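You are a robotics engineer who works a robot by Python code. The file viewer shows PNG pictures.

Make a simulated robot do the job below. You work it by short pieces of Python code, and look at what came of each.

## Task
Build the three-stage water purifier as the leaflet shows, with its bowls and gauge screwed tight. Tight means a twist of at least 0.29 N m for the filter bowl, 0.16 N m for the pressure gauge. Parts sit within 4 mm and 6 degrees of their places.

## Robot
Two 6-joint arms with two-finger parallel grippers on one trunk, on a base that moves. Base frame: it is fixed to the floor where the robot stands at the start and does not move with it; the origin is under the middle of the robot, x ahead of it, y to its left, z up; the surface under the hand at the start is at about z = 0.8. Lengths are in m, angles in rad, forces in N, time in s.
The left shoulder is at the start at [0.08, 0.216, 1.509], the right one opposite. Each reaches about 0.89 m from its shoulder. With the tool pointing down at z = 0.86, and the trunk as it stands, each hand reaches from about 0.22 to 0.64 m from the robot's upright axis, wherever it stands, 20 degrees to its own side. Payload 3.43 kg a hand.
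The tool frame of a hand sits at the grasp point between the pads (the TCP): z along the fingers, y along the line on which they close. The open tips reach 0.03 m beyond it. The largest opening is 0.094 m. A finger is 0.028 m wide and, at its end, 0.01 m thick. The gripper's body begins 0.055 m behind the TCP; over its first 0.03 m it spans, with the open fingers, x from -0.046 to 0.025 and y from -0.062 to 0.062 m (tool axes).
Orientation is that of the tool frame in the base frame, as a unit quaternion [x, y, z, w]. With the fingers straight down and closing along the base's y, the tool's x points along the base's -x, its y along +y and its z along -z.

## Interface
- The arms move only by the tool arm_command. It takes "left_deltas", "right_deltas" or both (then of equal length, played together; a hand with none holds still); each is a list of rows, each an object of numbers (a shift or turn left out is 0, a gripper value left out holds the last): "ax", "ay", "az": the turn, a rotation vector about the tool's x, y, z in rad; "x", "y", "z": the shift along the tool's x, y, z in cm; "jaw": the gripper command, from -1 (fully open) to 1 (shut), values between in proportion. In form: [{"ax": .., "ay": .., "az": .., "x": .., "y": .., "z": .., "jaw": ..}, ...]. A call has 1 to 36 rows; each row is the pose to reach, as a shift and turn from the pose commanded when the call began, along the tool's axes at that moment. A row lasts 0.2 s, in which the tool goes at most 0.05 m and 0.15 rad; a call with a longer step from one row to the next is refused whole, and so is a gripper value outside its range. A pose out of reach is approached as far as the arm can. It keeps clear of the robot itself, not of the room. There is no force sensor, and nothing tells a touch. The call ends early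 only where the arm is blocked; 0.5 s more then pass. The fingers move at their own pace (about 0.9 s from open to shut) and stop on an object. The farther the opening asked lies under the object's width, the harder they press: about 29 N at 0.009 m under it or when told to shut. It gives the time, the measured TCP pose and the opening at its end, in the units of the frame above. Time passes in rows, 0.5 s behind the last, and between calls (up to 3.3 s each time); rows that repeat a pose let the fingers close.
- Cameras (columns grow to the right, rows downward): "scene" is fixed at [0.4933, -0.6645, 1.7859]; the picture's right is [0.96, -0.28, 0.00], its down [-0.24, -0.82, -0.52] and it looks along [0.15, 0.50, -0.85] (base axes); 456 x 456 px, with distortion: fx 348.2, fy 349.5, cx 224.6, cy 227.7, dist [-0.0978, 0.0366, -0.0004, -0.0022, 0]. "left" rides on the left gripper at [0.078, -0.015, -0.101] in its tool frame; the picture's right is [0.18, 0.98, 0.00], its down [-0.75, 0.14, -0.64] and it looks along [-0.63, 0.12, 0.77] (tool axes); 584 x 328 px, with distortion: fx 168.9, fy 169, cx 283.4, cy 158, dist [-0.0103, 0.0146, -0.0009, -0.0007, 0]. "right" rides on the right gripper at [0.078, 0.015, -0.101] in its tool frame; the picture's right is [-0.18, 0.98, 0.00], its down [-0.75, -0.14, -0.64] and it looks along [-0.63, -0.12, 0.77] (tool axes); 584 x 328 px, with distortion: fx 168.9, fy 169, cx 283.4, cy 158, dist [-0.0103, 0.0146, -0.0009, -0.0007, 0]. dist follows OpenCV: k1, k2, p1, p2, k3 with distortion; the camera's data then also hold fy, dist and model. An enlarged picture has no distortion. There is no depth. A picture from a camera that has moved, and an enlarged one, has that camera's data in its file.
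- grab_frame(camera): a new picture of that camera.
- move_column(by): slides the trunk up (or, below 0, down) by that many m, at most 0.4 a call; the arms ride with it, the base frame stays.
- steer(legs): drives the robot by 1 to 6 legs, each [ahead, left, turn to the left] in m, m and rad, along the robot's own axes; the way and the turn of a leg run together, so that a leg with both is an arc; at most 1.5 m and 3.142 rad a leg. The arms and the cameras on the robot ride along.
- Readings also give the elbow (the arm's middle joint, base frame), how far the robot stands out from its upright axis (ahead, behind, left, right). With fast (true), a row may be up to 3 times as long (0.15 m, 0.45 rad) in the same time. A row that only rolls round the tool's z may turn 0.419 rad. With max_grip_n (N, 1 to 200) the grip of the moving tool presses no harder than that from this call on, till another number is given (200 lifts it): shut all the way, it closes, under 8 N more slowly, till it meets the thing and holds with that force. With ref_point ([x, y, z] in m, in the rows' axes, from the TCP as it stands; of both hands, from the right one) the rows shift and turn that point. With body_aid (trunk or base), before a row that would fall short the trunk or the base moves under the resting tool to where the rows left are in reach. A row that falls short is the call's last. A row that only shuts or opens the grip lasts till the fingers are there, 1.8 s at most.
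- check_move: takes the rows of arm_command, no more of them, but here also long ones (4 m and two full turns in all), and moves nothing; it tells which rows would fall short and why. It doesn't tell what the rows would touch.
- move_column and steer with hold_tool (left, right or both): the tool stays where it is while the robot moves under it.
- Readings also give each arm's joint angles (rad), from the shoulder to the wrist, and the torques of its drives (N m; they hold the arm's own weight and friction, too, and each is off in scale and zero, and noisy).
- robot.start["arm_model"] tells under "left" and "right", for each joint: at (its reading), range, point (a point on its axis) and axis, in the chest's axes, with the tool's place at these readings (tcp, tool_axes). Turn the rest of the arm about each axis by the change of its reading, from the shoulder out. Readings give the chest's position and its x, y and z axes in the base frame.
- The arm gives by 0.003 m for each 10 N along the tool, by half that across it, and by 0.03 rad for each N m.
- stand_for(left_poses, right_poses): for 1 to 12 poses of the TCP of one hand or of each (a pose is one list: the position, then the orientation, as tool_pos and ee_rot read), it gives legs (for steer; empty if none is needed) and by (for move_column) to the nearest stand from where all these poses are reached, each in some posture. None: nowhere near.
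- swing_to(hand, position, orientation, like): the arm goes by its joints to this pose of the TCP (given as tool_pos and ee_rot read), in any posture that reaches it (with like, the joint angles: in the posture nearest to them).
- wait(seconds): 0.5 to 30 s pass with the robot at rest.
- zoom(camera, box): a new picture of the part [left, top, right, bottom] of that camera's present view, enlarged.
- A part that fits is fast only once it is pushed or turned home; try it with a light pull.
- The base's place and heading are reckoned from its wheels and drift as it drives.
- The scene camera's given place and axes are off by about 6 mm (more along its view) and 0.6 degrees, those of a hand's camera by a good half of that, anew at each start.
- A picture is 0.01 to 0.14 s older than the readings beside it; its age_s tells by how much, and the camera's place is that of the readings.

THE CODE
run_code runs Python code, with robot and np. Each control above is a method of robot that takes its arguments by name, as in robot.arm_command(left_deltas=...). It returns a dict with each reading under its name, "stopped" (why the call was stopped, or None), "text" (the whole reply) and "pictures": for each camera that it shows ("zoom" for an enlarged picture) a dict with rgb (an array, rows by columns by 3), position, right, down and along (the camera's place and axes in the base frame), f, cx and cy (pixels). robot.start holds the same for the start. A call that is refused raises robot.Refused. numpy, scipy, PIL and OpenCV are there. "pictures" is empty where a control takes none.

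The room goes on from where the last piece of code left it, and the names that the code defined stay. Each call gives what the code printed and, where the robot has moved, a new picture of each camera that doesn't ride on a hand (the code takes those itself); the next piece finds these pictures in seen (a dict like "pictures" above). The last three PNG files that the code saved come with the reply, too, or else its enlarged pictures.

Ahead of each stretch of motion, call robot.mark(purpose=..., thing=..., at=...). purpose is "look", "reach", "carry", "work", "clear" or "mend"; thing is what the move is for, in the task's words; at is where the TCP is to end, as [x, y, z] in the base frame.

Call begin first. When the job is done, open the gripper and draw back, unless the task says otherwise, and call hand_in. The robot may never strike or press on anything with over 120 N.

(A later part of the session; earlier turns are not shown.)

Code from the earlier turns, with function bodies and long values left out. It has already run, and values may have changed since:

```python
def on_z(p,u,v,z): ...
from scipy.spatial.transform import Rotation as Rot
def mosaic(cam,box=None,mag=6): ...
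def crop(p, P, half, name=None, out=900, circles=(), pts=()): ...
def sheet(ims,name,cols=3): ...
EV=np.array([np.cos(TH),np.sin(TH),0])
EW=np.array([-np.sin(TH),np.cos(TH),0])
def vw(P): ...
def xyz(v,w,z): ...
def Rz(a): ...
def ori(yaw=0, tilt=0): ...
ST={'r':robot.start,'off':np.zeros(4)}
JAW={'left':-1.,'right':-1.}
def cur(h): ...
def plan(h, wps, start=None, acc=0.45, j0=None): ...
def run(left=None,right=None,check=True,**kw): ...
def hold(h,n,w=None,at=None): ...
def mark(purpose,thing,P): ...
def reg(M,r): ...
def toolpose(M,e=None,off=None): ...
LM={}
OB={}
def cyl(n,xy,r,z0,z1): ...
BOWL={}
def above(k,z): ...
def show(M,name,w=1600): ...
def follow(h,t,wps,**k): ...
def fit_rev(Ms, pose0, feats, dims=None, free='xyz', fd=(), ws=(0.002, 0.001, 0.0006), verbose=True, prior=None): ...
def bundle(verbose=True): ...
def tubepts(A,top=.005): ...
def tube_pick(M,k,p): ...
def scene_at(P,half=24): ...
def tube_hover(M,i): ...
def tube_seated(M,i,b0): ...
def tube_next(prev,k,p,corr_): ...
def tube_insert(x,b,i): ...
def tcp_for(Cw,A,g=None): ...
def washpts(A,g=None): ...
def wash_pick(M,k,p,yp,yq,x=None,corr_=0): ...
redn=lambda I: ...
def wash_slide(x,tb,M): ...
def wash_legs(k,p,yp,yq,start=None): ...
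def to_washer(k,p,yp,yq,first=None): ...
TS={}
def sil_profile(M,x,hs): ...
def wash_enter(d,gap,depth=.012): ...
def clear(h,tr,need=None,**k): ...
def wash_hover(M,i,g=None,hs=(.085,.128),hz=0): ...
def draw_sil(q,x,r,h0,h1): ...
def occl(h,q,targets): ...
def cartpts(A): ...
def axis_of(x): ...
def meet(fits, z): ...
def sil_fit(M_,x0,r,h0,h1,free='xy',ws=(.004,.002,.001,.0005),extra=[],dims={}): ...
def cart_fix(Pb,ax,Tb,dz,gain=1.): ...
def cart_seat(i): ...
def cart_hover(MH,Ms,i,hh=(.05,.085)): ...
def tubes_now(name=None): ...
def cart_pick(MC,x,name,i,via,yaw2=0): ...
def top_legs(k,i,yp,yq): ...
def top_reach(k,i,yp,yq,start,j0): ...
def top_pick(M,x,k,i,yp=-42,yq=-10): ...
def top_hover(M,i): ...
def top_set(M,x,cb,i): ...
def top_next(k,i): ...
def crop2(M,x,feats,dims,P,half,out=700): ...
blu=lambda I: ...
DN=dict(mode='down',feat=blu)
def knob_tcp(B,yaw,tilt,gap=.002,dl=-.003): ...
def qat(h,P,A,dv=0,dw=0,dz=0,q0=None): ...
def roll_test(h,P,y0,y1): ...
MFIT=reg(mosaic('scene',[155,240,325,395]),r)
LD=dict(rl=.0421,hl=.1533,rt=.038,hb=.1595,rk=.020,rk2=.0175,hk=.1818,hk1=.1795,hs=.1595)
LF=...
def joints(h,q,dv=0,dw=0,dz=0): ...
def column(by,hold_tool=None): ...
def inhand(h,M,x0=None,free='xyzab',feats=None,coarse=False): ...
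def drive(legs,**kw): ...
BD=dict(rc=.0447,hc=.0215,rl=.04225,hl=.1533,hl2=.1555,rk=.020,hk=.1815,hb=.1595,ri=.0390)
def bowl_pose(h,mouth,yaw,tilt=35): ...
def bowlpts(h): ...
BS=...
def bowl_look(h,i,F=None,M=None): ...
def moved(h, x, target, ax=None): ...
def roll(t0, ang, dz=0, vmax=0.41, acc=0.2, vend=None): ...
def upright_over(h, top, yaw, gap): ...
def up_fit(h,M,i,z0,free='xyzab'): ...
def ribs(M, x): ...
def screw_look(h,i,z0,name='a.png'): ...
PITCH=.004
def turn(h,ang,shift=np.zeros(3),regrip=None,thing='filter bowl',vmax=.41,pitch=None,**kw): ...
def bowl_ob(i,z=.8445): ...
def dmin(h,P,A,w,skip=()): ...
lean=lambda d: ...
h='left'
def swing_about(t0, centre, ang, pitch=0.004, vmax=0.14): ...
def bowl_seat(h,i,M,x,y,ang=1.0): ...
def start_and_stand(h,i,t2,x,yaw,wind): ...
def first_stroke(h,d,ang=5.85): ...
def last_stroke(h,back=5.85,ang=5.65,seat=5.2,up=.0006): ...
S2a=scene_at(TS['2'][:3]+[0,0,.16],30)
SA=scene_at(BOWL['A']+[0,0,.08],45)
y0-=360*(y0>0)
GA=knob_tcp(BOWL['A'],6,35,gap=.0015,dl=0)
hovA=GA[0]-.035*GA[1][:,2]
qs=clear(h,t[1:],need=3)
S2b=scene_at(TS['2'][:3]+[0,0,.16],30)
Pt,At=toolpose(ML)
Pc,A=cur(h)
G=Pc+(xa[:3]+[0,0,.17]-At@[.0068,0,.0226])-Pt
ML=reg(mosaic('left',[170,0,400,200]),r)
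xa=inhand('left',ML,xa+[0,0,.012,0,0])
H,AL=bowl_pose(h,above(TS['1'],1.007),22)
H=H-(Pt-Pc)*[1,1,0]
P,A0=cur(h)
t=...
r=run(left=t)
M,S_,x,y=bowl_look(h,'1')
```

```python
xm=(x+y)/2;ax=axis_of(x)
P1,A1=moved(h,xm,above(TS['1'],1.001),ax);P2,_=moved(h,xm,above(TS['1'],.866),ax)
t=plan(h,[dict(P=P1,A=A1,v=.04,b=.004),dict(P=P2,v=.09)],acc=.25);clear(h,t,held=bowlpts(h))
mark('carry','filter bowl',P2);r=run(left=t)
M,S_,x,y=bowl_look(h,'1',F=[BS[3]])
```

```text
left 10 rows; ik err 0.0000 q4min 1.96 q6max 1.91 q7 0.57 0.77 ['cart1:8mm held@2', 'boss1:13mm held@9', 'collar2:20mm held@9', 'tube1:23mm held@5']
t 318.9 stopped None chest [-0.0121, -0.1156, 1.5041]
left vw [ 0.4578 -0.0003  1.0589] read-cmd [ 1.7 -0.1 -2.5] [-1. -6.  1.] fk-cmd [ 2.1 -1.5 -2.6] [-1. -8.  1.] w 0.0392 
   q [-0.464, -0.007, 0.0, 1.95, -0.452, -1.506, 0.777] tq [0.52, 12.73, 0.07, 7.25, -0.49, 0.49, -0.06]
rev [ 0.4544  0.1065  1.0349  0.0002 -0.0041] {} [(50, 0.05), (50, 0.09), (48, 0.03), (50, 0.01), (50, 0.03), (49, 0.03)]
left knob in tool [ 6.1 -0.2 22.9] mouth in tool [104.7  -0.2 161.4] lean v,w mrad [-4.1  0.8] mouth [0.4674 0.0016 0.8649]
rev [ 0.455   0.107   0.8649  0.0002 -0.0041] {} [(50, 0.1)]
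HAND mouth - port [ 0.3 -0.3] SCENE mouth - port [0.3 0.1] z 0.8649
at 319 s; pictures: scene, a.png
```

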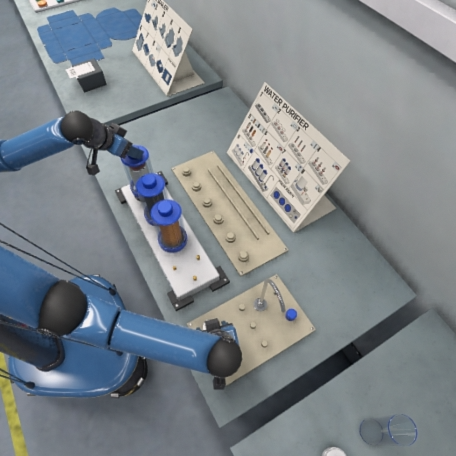

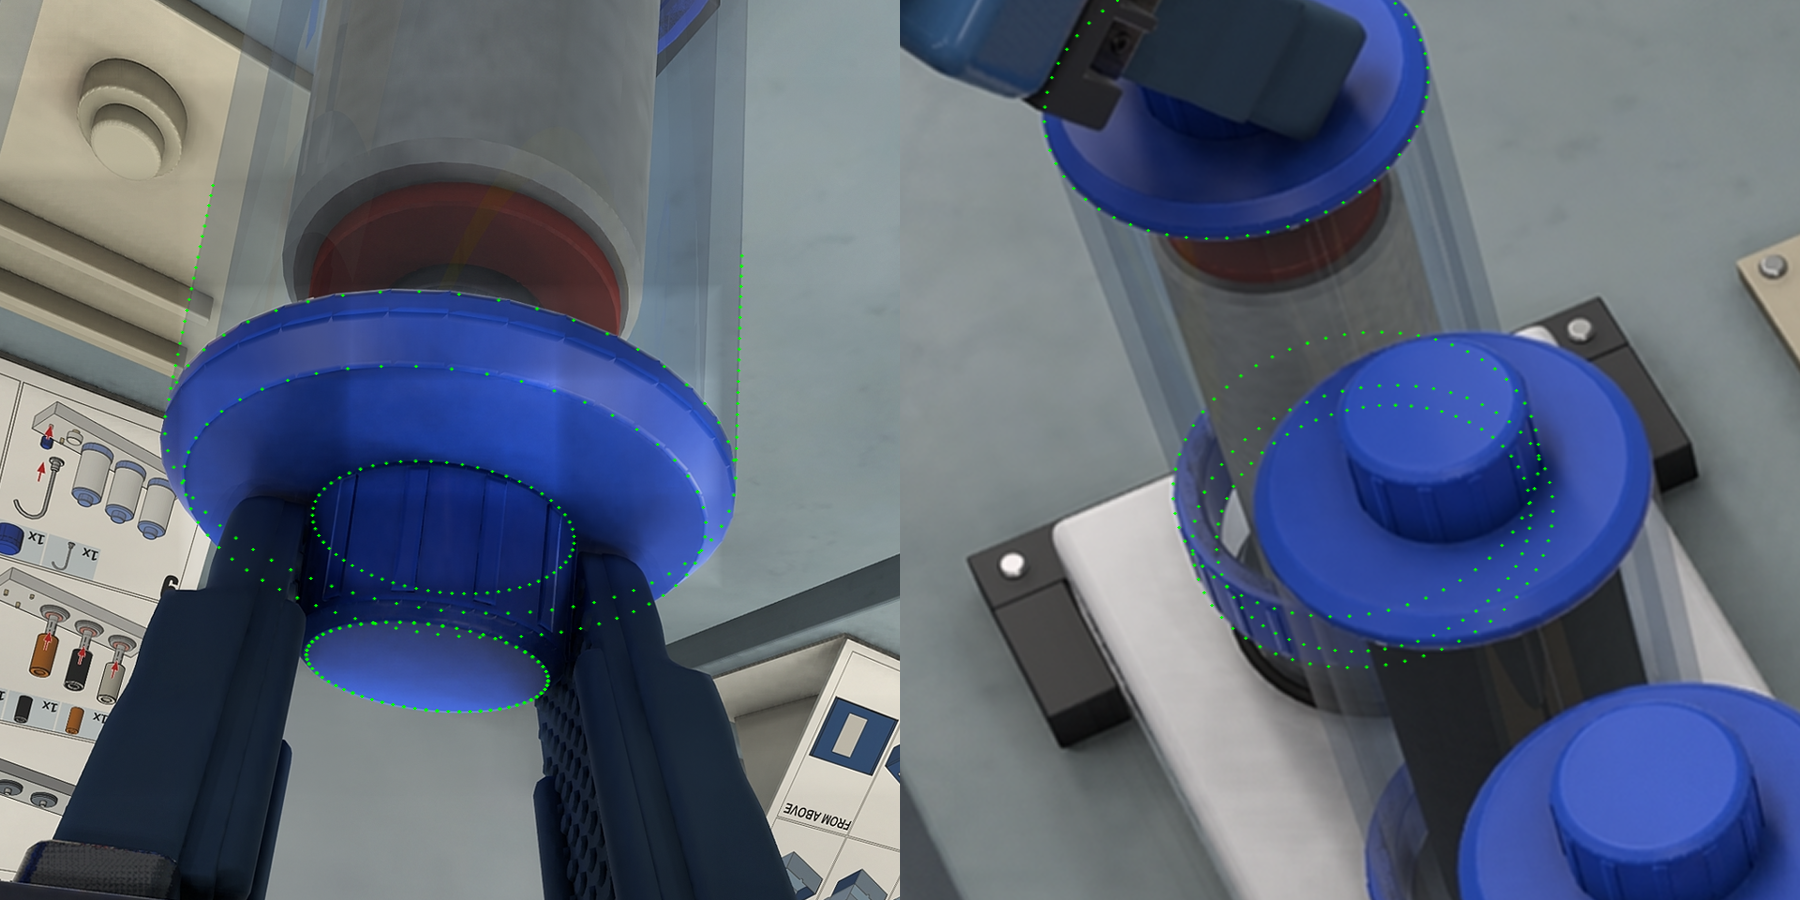

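```python
t2,x,y=bowl_seat(h,'1',M,x,y,ang=1.45)
```

```text
left 12 rows; ik err 0.0000 q4min 1.86 q6max 1.57 q7 -0.99 0.71 ['bowl2:51mm finger@11', 'knob2:65mm plate@0', 'cart2:74mm finger@11', 'tube2:83mm finger@11']
t 319.9 stopped None chest [-0.0121, -0.1158, 1.5041]
left vw [ 0.4579 -0.0003  1.0455] read-cmd [ 3.2 -1.3 -1.2] [ 0. -5.  1.] fk-cmd [ 1.9 -1.6 -1.1] [ 1. -8.  1.] w 0.0391 
   q [-0.464, -0.014, 0.0, 1.92, -0.454, -1.475, 0.792] tq [0.61, 10.11, 0.43, 6.27, -0.67, 0.43, 0.04]
rev [ 0.4542  0.1068  1.0228 -0.0047 -0.0042] {} [(50, 0.04), (50, 0.08), (47, 0.03), (50, 0.01), (50, 0.04), (49, 0.03)]
left knob in tool [ 6.2 -0.1 23. ] mouth in tool [105.   -1.2 161.4] lean v,w mrad [-3.   5.6] mouth [0.467  0.001  0.8528]
rev [ 0.4544  0.1068  0.8528 -0.0047 -0.0042] {} [(50, 0.08)]
HAND mouth - port [-0.1 -0.9] SCENE mouth - port [-0.3  0.1] z 0.8528
at 320 s; pictures: scene, a.png
```

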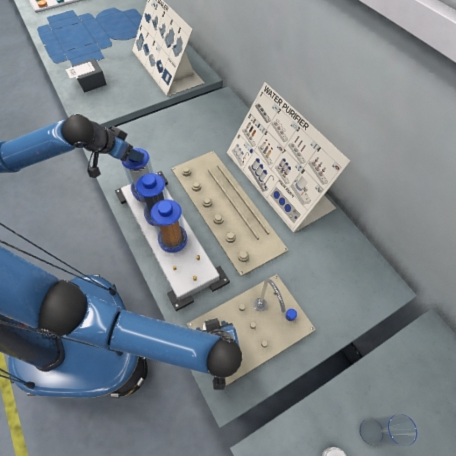

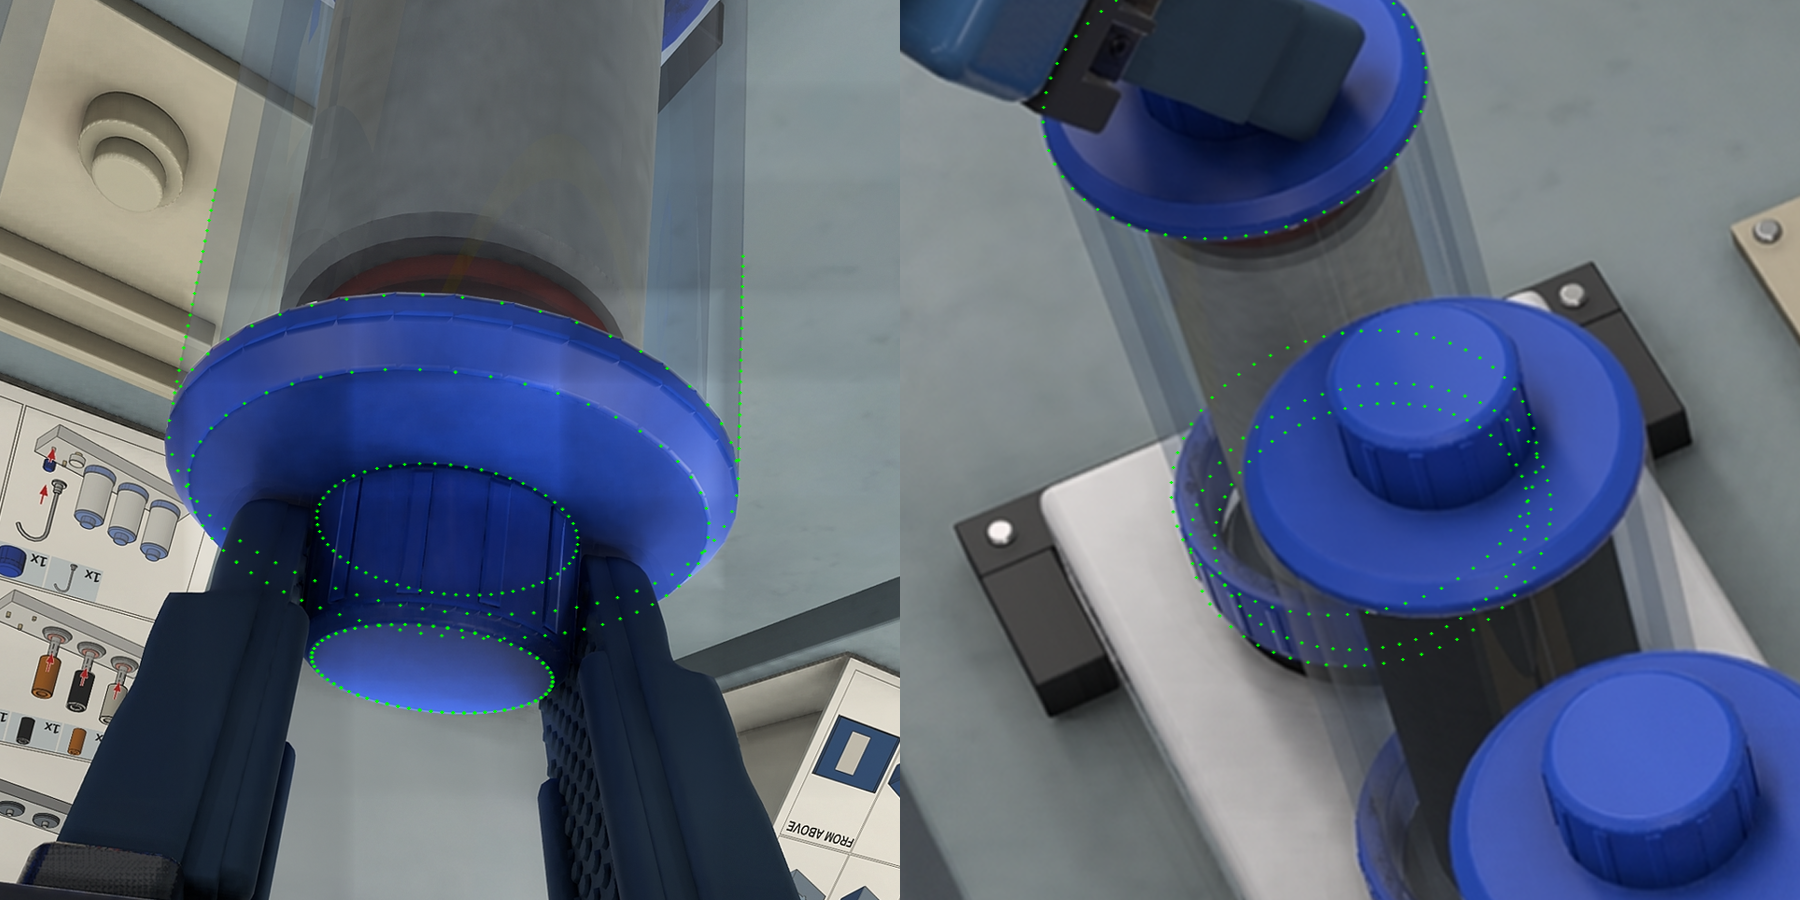

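```python
M,x,y=start_and_stand(h,'1',t2,x,-52,3.57)
```

```text
left 30 rows; ik err 0.0000 q4min 1.69 q6max 1.96 q7 -0.99 2.9 ['bowl2:28mm finger@21', 'knob2:45mm finger@21', 'cart2:51mm finger@21', 'tube2:61mm finger@21']
t 322.6 stopped None chest [-0.0131, -0.1133, 1.5046]
left vw [0.4616 0.0099 1.0446] read-cmd [ 3.1  0.8 -0.4] [-7. -3.  6.] fk-cmd [ 1.3  1.5 -0.4] [-8. -3.  5.] w 0.0391 
   q [0.016, 0.04, 0.0, 1.857, 0.538, -1.569, -0.988] tq [-1.89, 10.22, 0.25, 6.01, 0.92, 0.09, -0.26]
t 327.0 stopped None chest [-0.0128, -0.1155, 1.5054]
left vw [0.4655 0.0028 1.0458] read-cmd [ 1.3 -1.3 -0.5] [-5. -1.  4.] fk-cmd [ 2.6 -1.9  0.1] [-6. -3.  2.] w 0.0581 
   q [-0.243, 0.271, 0.0, 1.682, 0.007, -1.958, 2.909] tq [0.1, 17.03, 0.03, 5.78, -0.05, 0.01, -0.05]
rev [0.4577 0.1069 1.023  0.0016 0.0001] {} [(49, 0.23), (48, 0.08), (50, 0.29), (50, 0.03), (50, 0.06)]
knob in tool [ 2.1 -1.6 22.1] axis in tool [-3.3  9.2] lean [-0.2 -1.6] mouth-port [ 2.9 -0.3] z 0.853
ribs map/tool (np.float64(3.8), np.float64(18.2))
scene lid: dv -0.1 z 0.8516
at 327 s; pictures: scene, a.png
```

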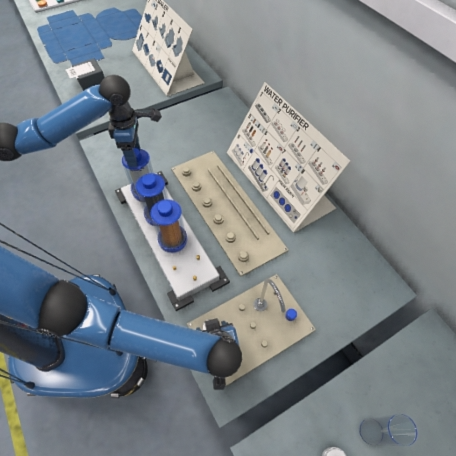

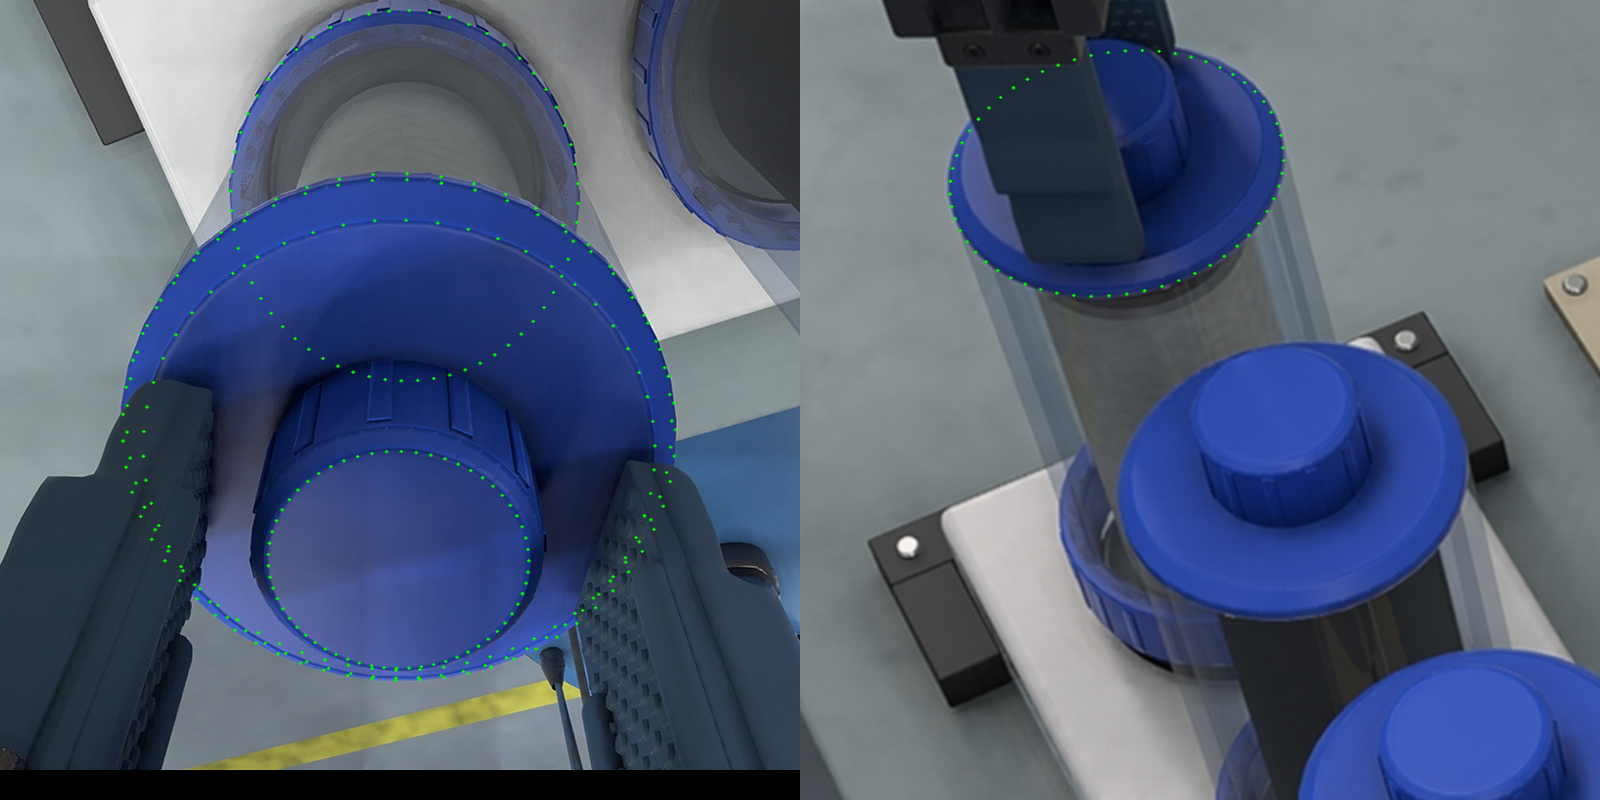

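```python
P,A=cur(h);t=[(P+A@[.0008,-.0012,0],A@Rot.from_rotvec([.007,.002,0]).as_matrix(),JAW[h])];t+=hold(h,1,w=0,at=t[-1]);t+=roll(t[-1],5.85,dz=PITCH*5.85/2/np.pi)
mark('work','filter bowl',t[-1][0]);r=run(left=t,max_grip_n=17);M,x,y=screw_look(h,'1',.848,'b.png')
assert abs(r['left_joint torques'][6])<.25 and y[2]<.8487
def last_stroke(h,back=5.85,ang=5.65,seat=5.2,up=.0006):
    t=hold(h,1,w=.052);t+=[(p+[0,0,up],a,j) for p,a,j in roll(t[-1],-back)];t+=hold(h,1,w=0,at=t[-1]);P,A,j=t[-1];t2=[]
    tail=[.32,.24,.17,.15,.15,.15,.1];n=int(np.ceil((ang-sum(tail)-.2)/.41));st=[.2]+[(ang-sum(tail)-.2)/n]*n+tail
    t2=[(P+A[:,2]*PITCH*min(u,seat)/2/np.pi,A@Rz(u),j) for u in np.cumsum(st)]
    mark('work','filter bowl',t2[-1][0]);run(**{h:t});return run(**{h:t2})
r=last_stroke(h,5.85,5.7,5.3);M,x,y=screw_look(h,'1',.8445)
```

```text
t 331.7 stopped None chest [-0.0141, -0.1156, 1.5053]
left vw [0.4667 0.0035 1.042 ] read-cmd [ 1.4 -1.8 -1. ] [-5. -8.  1.] fk-cmd [ 1.3 -1.  -0.2] [-7. -9.  3.] w 0.0389 
   q [-0.241, 0.265, 0.0, 1.677, 0.002, -1.937, -2.944] tq [1.04, 16.93, 0.18, 5.63, -0.34, 0.11, -0.07]
rev [ 0.458   0.1083  1.0193 -0.0015 -0.0004] {} [(49, 0.22), (50, 0.21), (50, 0.26), (50, 0.05), (50, 0.05)]
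knob in tool [ 1.7 -0.2 21.6] axis in tool [4.  1.2] lean [-0.   1.5] mouth-port [3.5 0.4] z 0.8493
ribs map/tool (np.float64(26.5), np.float64(16.0))
scene lid: dv 0.1 z 0.848
t 337.3 stopped None chest [-0.0129, -0.1144, 1.5051]
left vw [0.4667 0.0035 1.0426] read-cmd [ 1.5 -1.6 -1.8] [-4. -4.  1.] fk-cmd [ 1.4 -0.1 -1.6] [-4. -4.  0.] w 0.0393 
   q [-0.243, 0.265, 0.0, 1.676, -0.002, -1.941, 2.904] tq [0.89, 14.84, 0.14, 5.74, 0.05, -0.28, -0.11]
t 341.7 stopped None chest [-0.0133, -0.1145, 1.5051]
left vw [0.4667 0.0035 1.0392] read-cmd [ 2.3 -1.4 -1.5] [-6. -4. 13.] fk-cmd [ 2.  -0.6 -1.5] [-6. -4. 14.] w 0.0395 
   q [-0.243, 0.265, 0.0, 1.665, 0.0, -1.93, -2.782] tq [-0.21, 16.43, 0.24, 5.56, 0.08, 0.05, -0.39]
rev [0.4575 0.1081 1.0157 0.0001 0.0014] {} [(50, 0.2), (50, 0.08), (50, 0.32), (50, 0.17), (50, 0.06)]
knob in tool [ 1.5 -0.2 21.6] axis in tool [0.9 0.4] lean [ 1.4 -0.4] mouth-port [2.7 0.7] z 0.8457
ribs map/tool (np.float64(21.0), np.float64(1.3))
scene lid: dv 0.0 z 0.8446
at 342 s; pictures: scene, b.png, a.png
```

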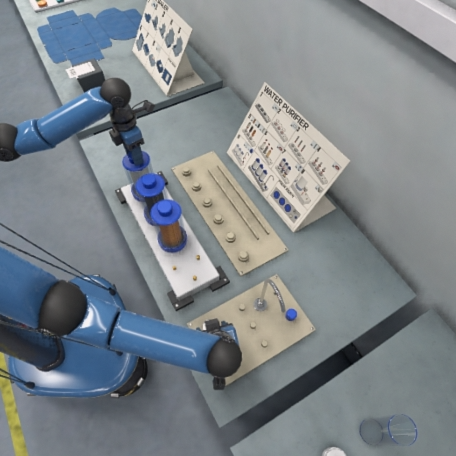

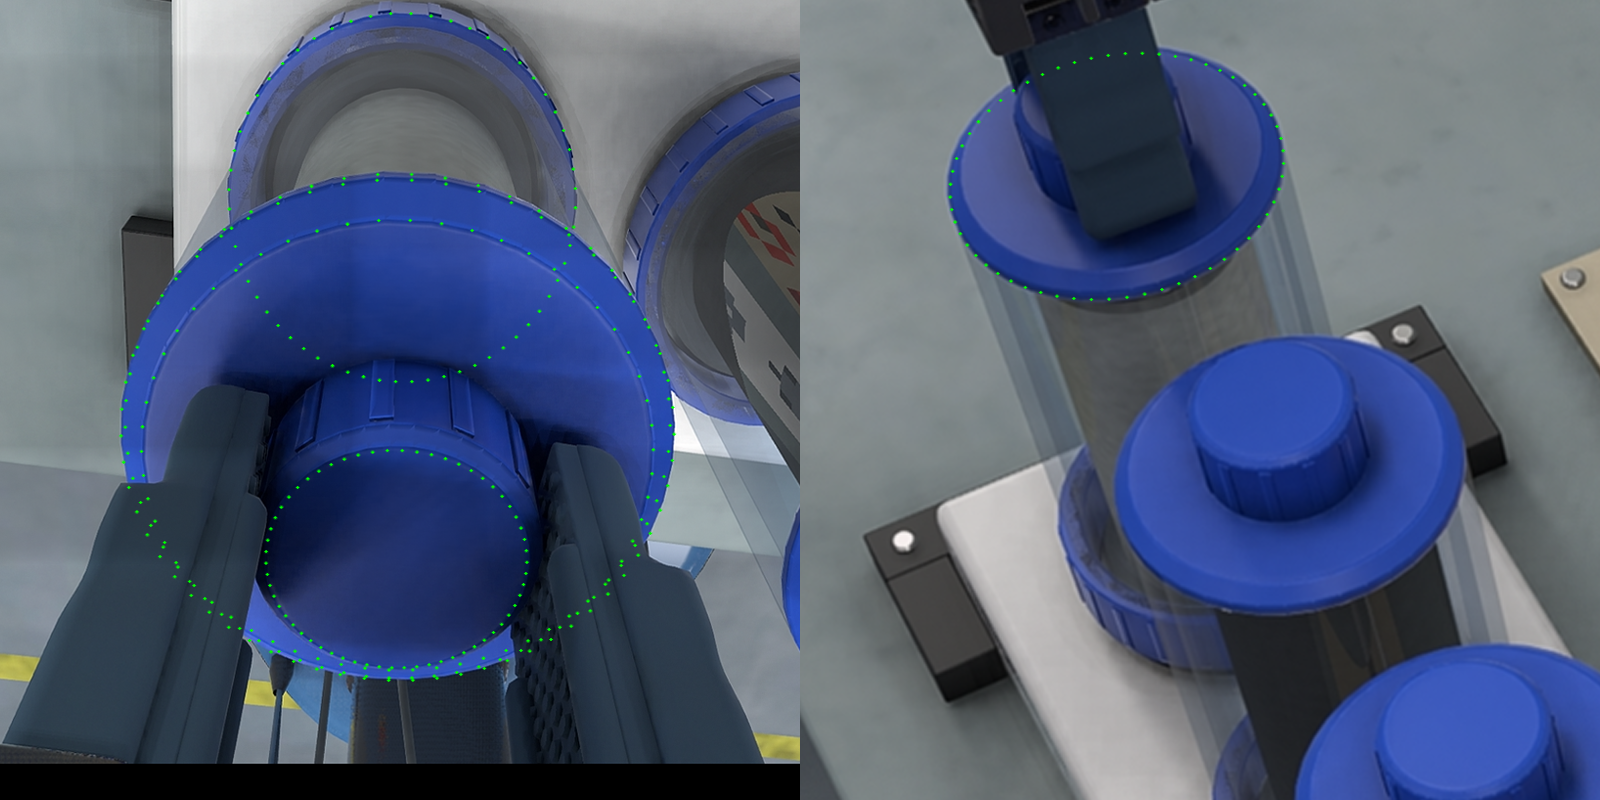

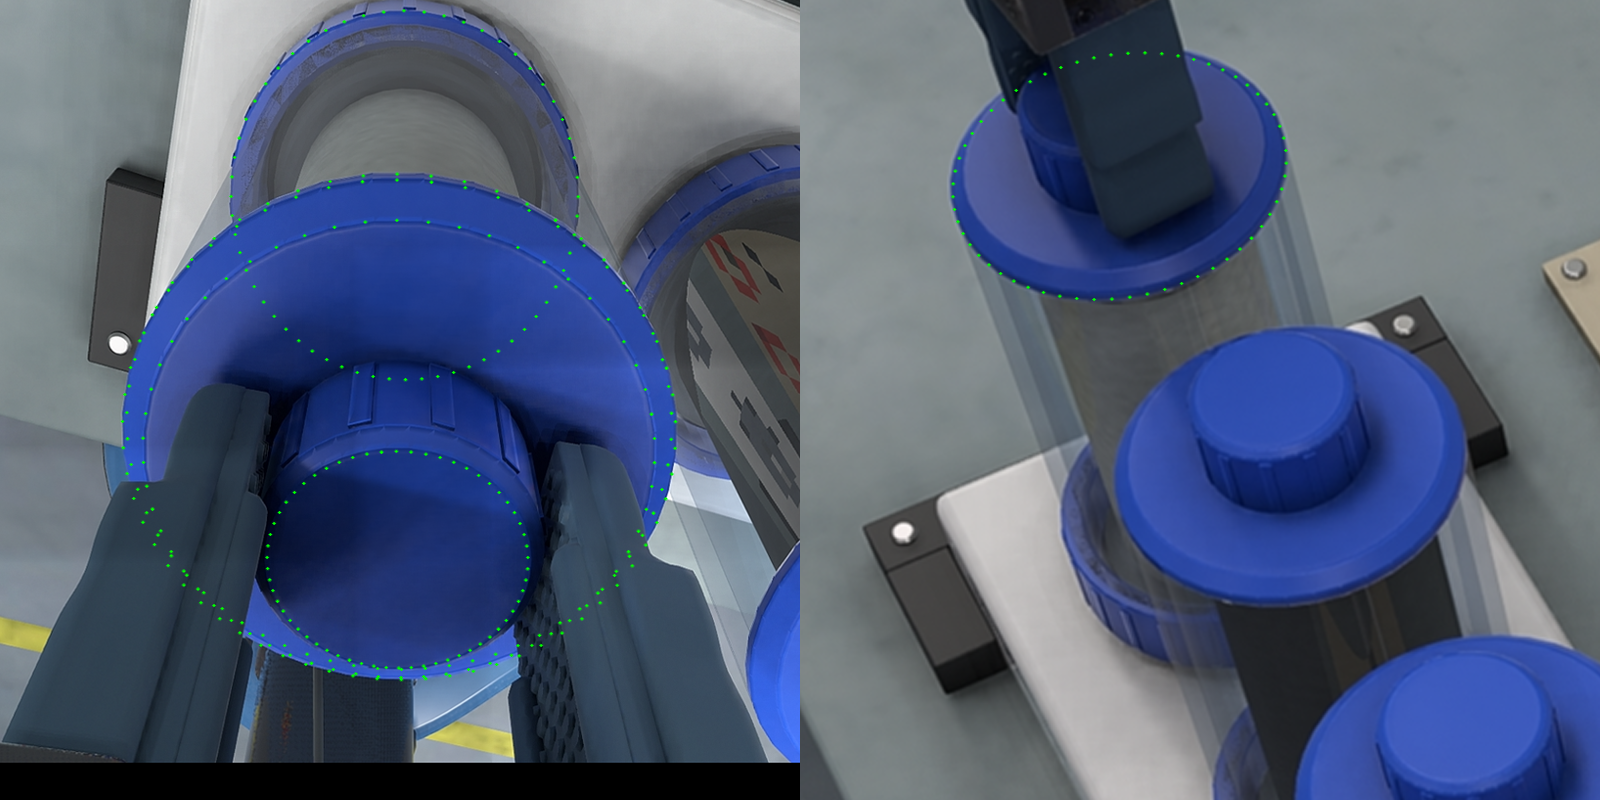

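```python
t=hold(h,2);t+=roll(t[-1],.17,vmax=.09);mark('work','filter bowl',t[-1][0]);r=run(left=t,max_grip_n=22);M,x,y=screw_look(h,'1',.8445)
```

```text
t 343.2 stopped None chest [-0.0121, -0.113, 1.5054]
left vw [0.4667 0.0035 1.0392] read-cmd [ 2.2 -1.4 -1.4] [-4. -2. 13.] fk-cmd [ 2.4  0.7 -1.3] [-4. -3. 14.] w 0.0388 
   q [-0.244, 0.264, 0.0, 1.667, -0.002, -1.932, -2.951] tq [-0.57, 17.66, 0.23, 5.95, 0.37, 0.08, -0.27]
rev [0.457  0.1079 1.0159 0.0011 0.0006] {} [(50, 0.25), (50, 0.1), (50, 0.3), (50, 0.06), (50, 0.05)]
knob in tool [ 1.5 -0.2 21.5] axis in tool [-0.7 -0.9] lean [ 0.3 -1.2] mouth-port [2.3 0.8] z 0.8459
ribs map/tool (np.float64(15.0), np.float64(5.0))
scene lid: dv -0.0 z 0.8446
at 343 s; pictures: scene, a.png
```

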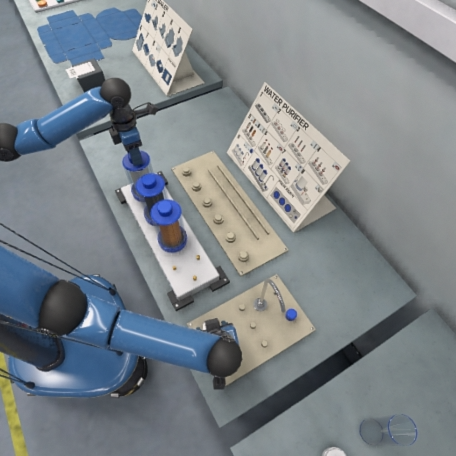

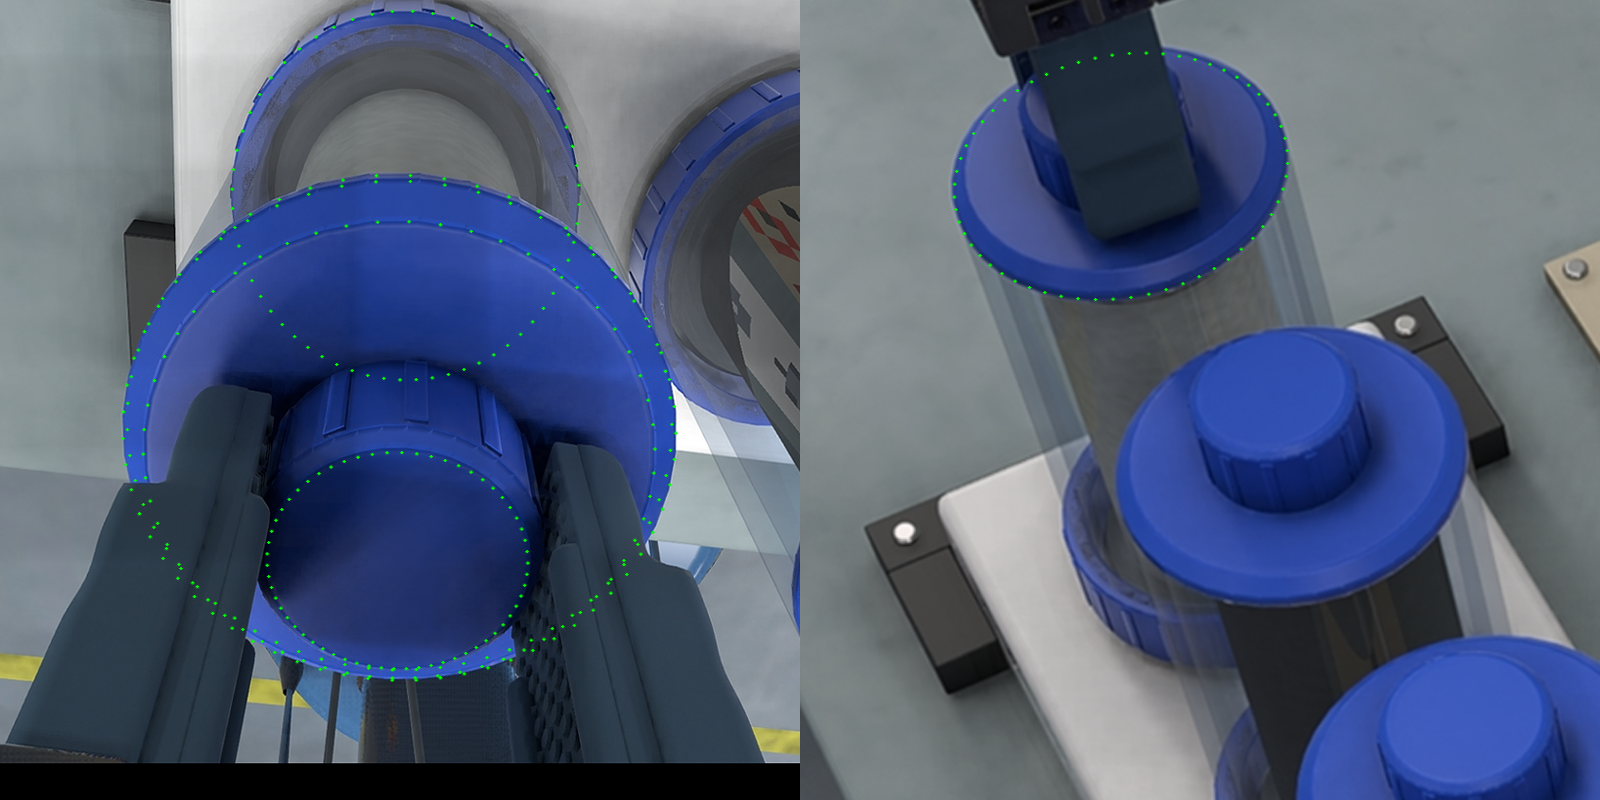

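```python
P,A=cur(h);t=[(P,A@Rz(.028),1.)];mark('work','filter bowl',P);r=run(left=t)
if r: M,x,y=screw_look(h,'1',.8445)
```

```text
t 343.8 stopped None chest [-0.0125, -0.1147, 1.5055]
left vw [0.4667 0.0035 1.0392] read-cmd [ 1.9 -1.4 -1.4] [-6. -4. 23.] fk-cmd [ 1.4 -0.8 -1.1] [-6. -4. 22.] w 0.0388 
   q [-0.243, 0.262, 0.0, 1.67, 0.0, -1.932, -2.971] tq [-0.19, 17.51, 0.31, 6.12, 0.02, -0.12, -0.57]
rev [ 0.4567  0.108   1.016  -0.      0.0004] {} [(50, 0.25), (50, 0.05), (49, 0.25), (50, 0.08), (50, 0.05)]
knob in tool [ 1.8 -0.3 21.6] axis in tool [-0.1 -0.1] lean [ 0.4 -0.1] mouth-port [2.1 0.7] z 0.846
ribs map/tool (np.float64(15.0), np.float64(6.1))
scene lid: dv -0.0 z 0.8446
at 344 s; pictures: scene, a.png
```

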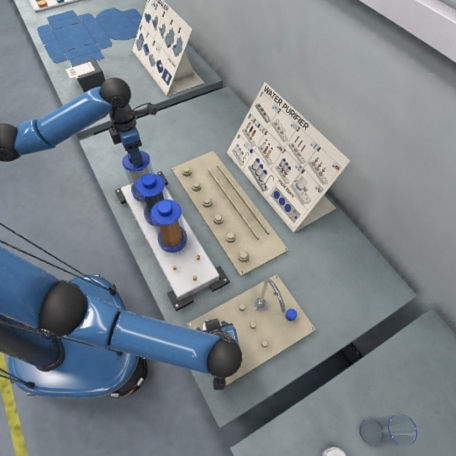

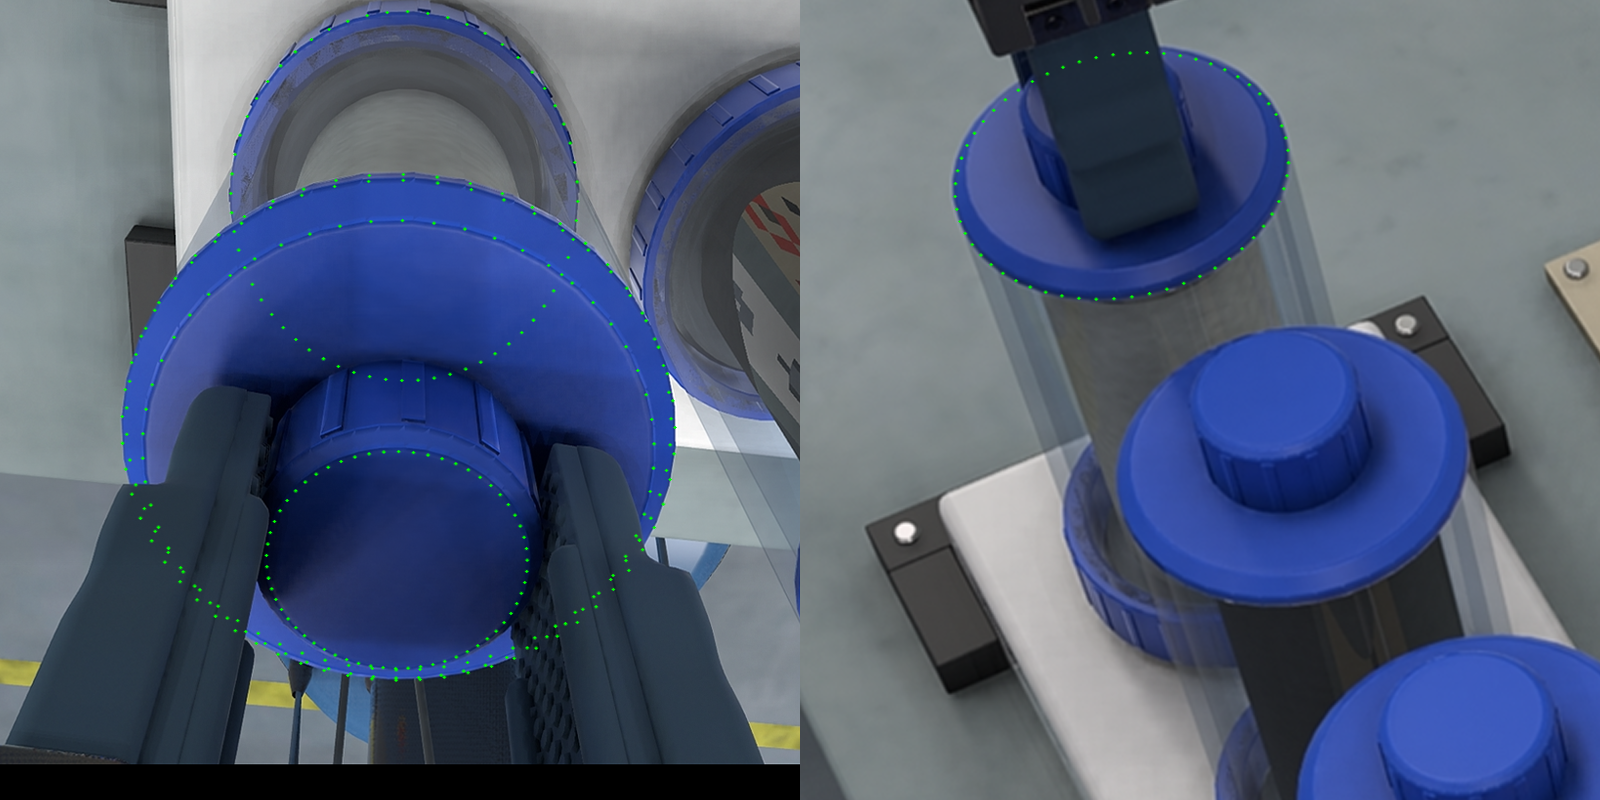

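```python
bowl_ob('1');r=ST['r']
MG2=reg(mosaic('right',[120,40,360,200]),r);g0=above('gauge',.835)
sheet([crop(MG2,g0,.035,out=800),crop(MFIT,g0,.035,out=800)],'a.png',2)
LS=scene_at(xyz(.88,-.2,.92),60);show(LS,'b.png',1400)
```

```text
at 344 s; pictures: a.png, b.png
```

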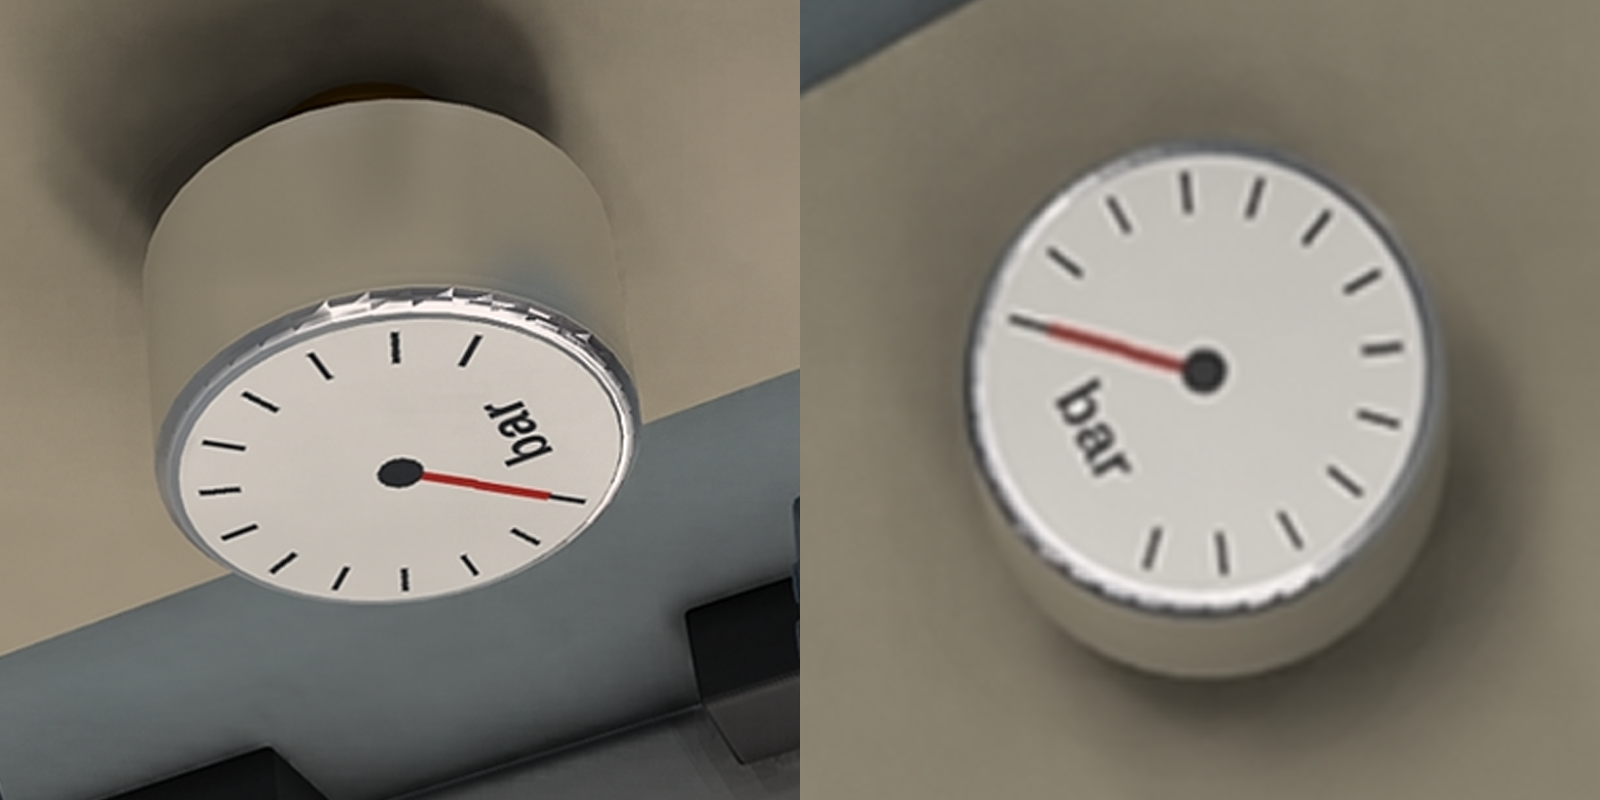

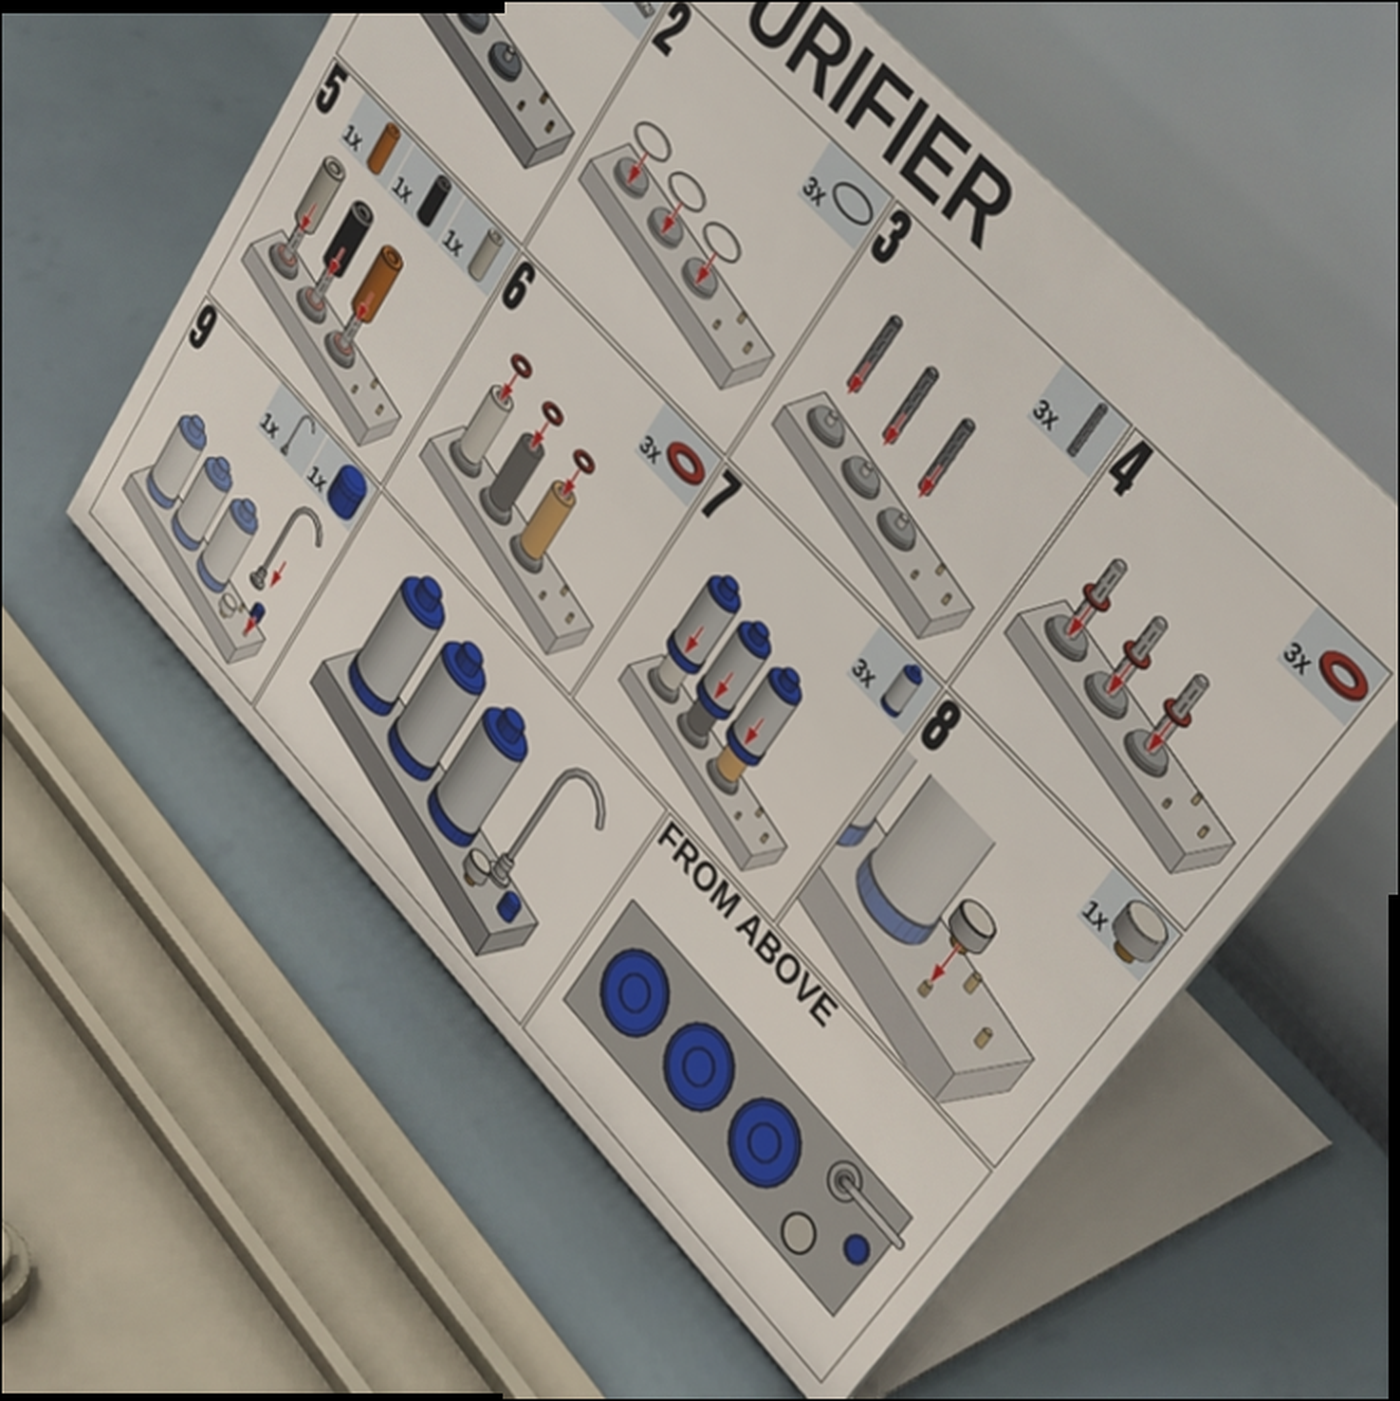

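```python
lum=lambda I:I.mean(-1)
GD=dict(rd=.0186,r=.02,hb=-.021,ht=-.0015,rs=.009,hs=-.035)
GF=[('arc','rd',0,(-180,180),dict(mode='down',feat=lum)),('arc','r','hb',(-60,60),dict(mode='down',feat=lum)),('sil','r',-.018,-.004)]
gs,D=fit_rev([MFIT],above('gauge',.845),GF[:2],GD,'xy',fd=('rd','hb'),ws=(.002,.001,.0006));print(vw(gs[:3]))
gh,D2=fit_rev([MG2],gs,GF[:1],D,'xyz',ws=(.005,.002,.001),verbose=False)
gh,D2=fit_rev([MG2],gh,GF,D,'xyz',fd=('r','hb'),ws=(.002,.001,.0006));print(vw(gh[:3]-gs[:3])*1e3)
sheet([crop2(MG2,gh,GF,D2,g0,.035,800),crop2(MFIT,gs,GF,D,g0,.035,800)],'a.png',2)
q=crop(MG2,g0,.035,out=800)
for zb in(.810,.812): print(zb,np.linalg.norm((on_z(q,370,81,zb)-gh[:3])[:2]))
print({k:LM[k]['c'] for k in('b1nl','b1fl','bg','bc','bf')})
```

```text
rev [ 0.5413 -0.4029  0.845   0.      0.    ] {'rd': 0.01962, 'hb': -0.02158} [(49, 0.09), (50, 0.08)]
[ 0.4369 -0.5142  0.845 ]
rev [ 0.5413 -0.4049  0.8442  0.      0.    ] {'r': 0.02059, 'hb': -0.01928} [(48, 0.09), (49, 0.02), (50, 0.03)]
[-0.393  -1.989  -0.7553]
0.81 0.008132567626619876
0.812 0.010029395150389895
{'b1nl': array([ 0.4913, -0.3702,  0.8104,  0.003 ]), 'b1fl': array([ 0.7779, -0.3046,  0.8104,  0.003 ]), 'bg': array([ 0.4884, -0.203 ,  0.8508,  0.0042]), 'bc': array([ 0.5389, -0.2534,  0.8555,  0.0042]), 'bf': array([ 0.5654, -0.1912,  0.8562,  0.0042])}
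at 344 s; pictures: a.png
```

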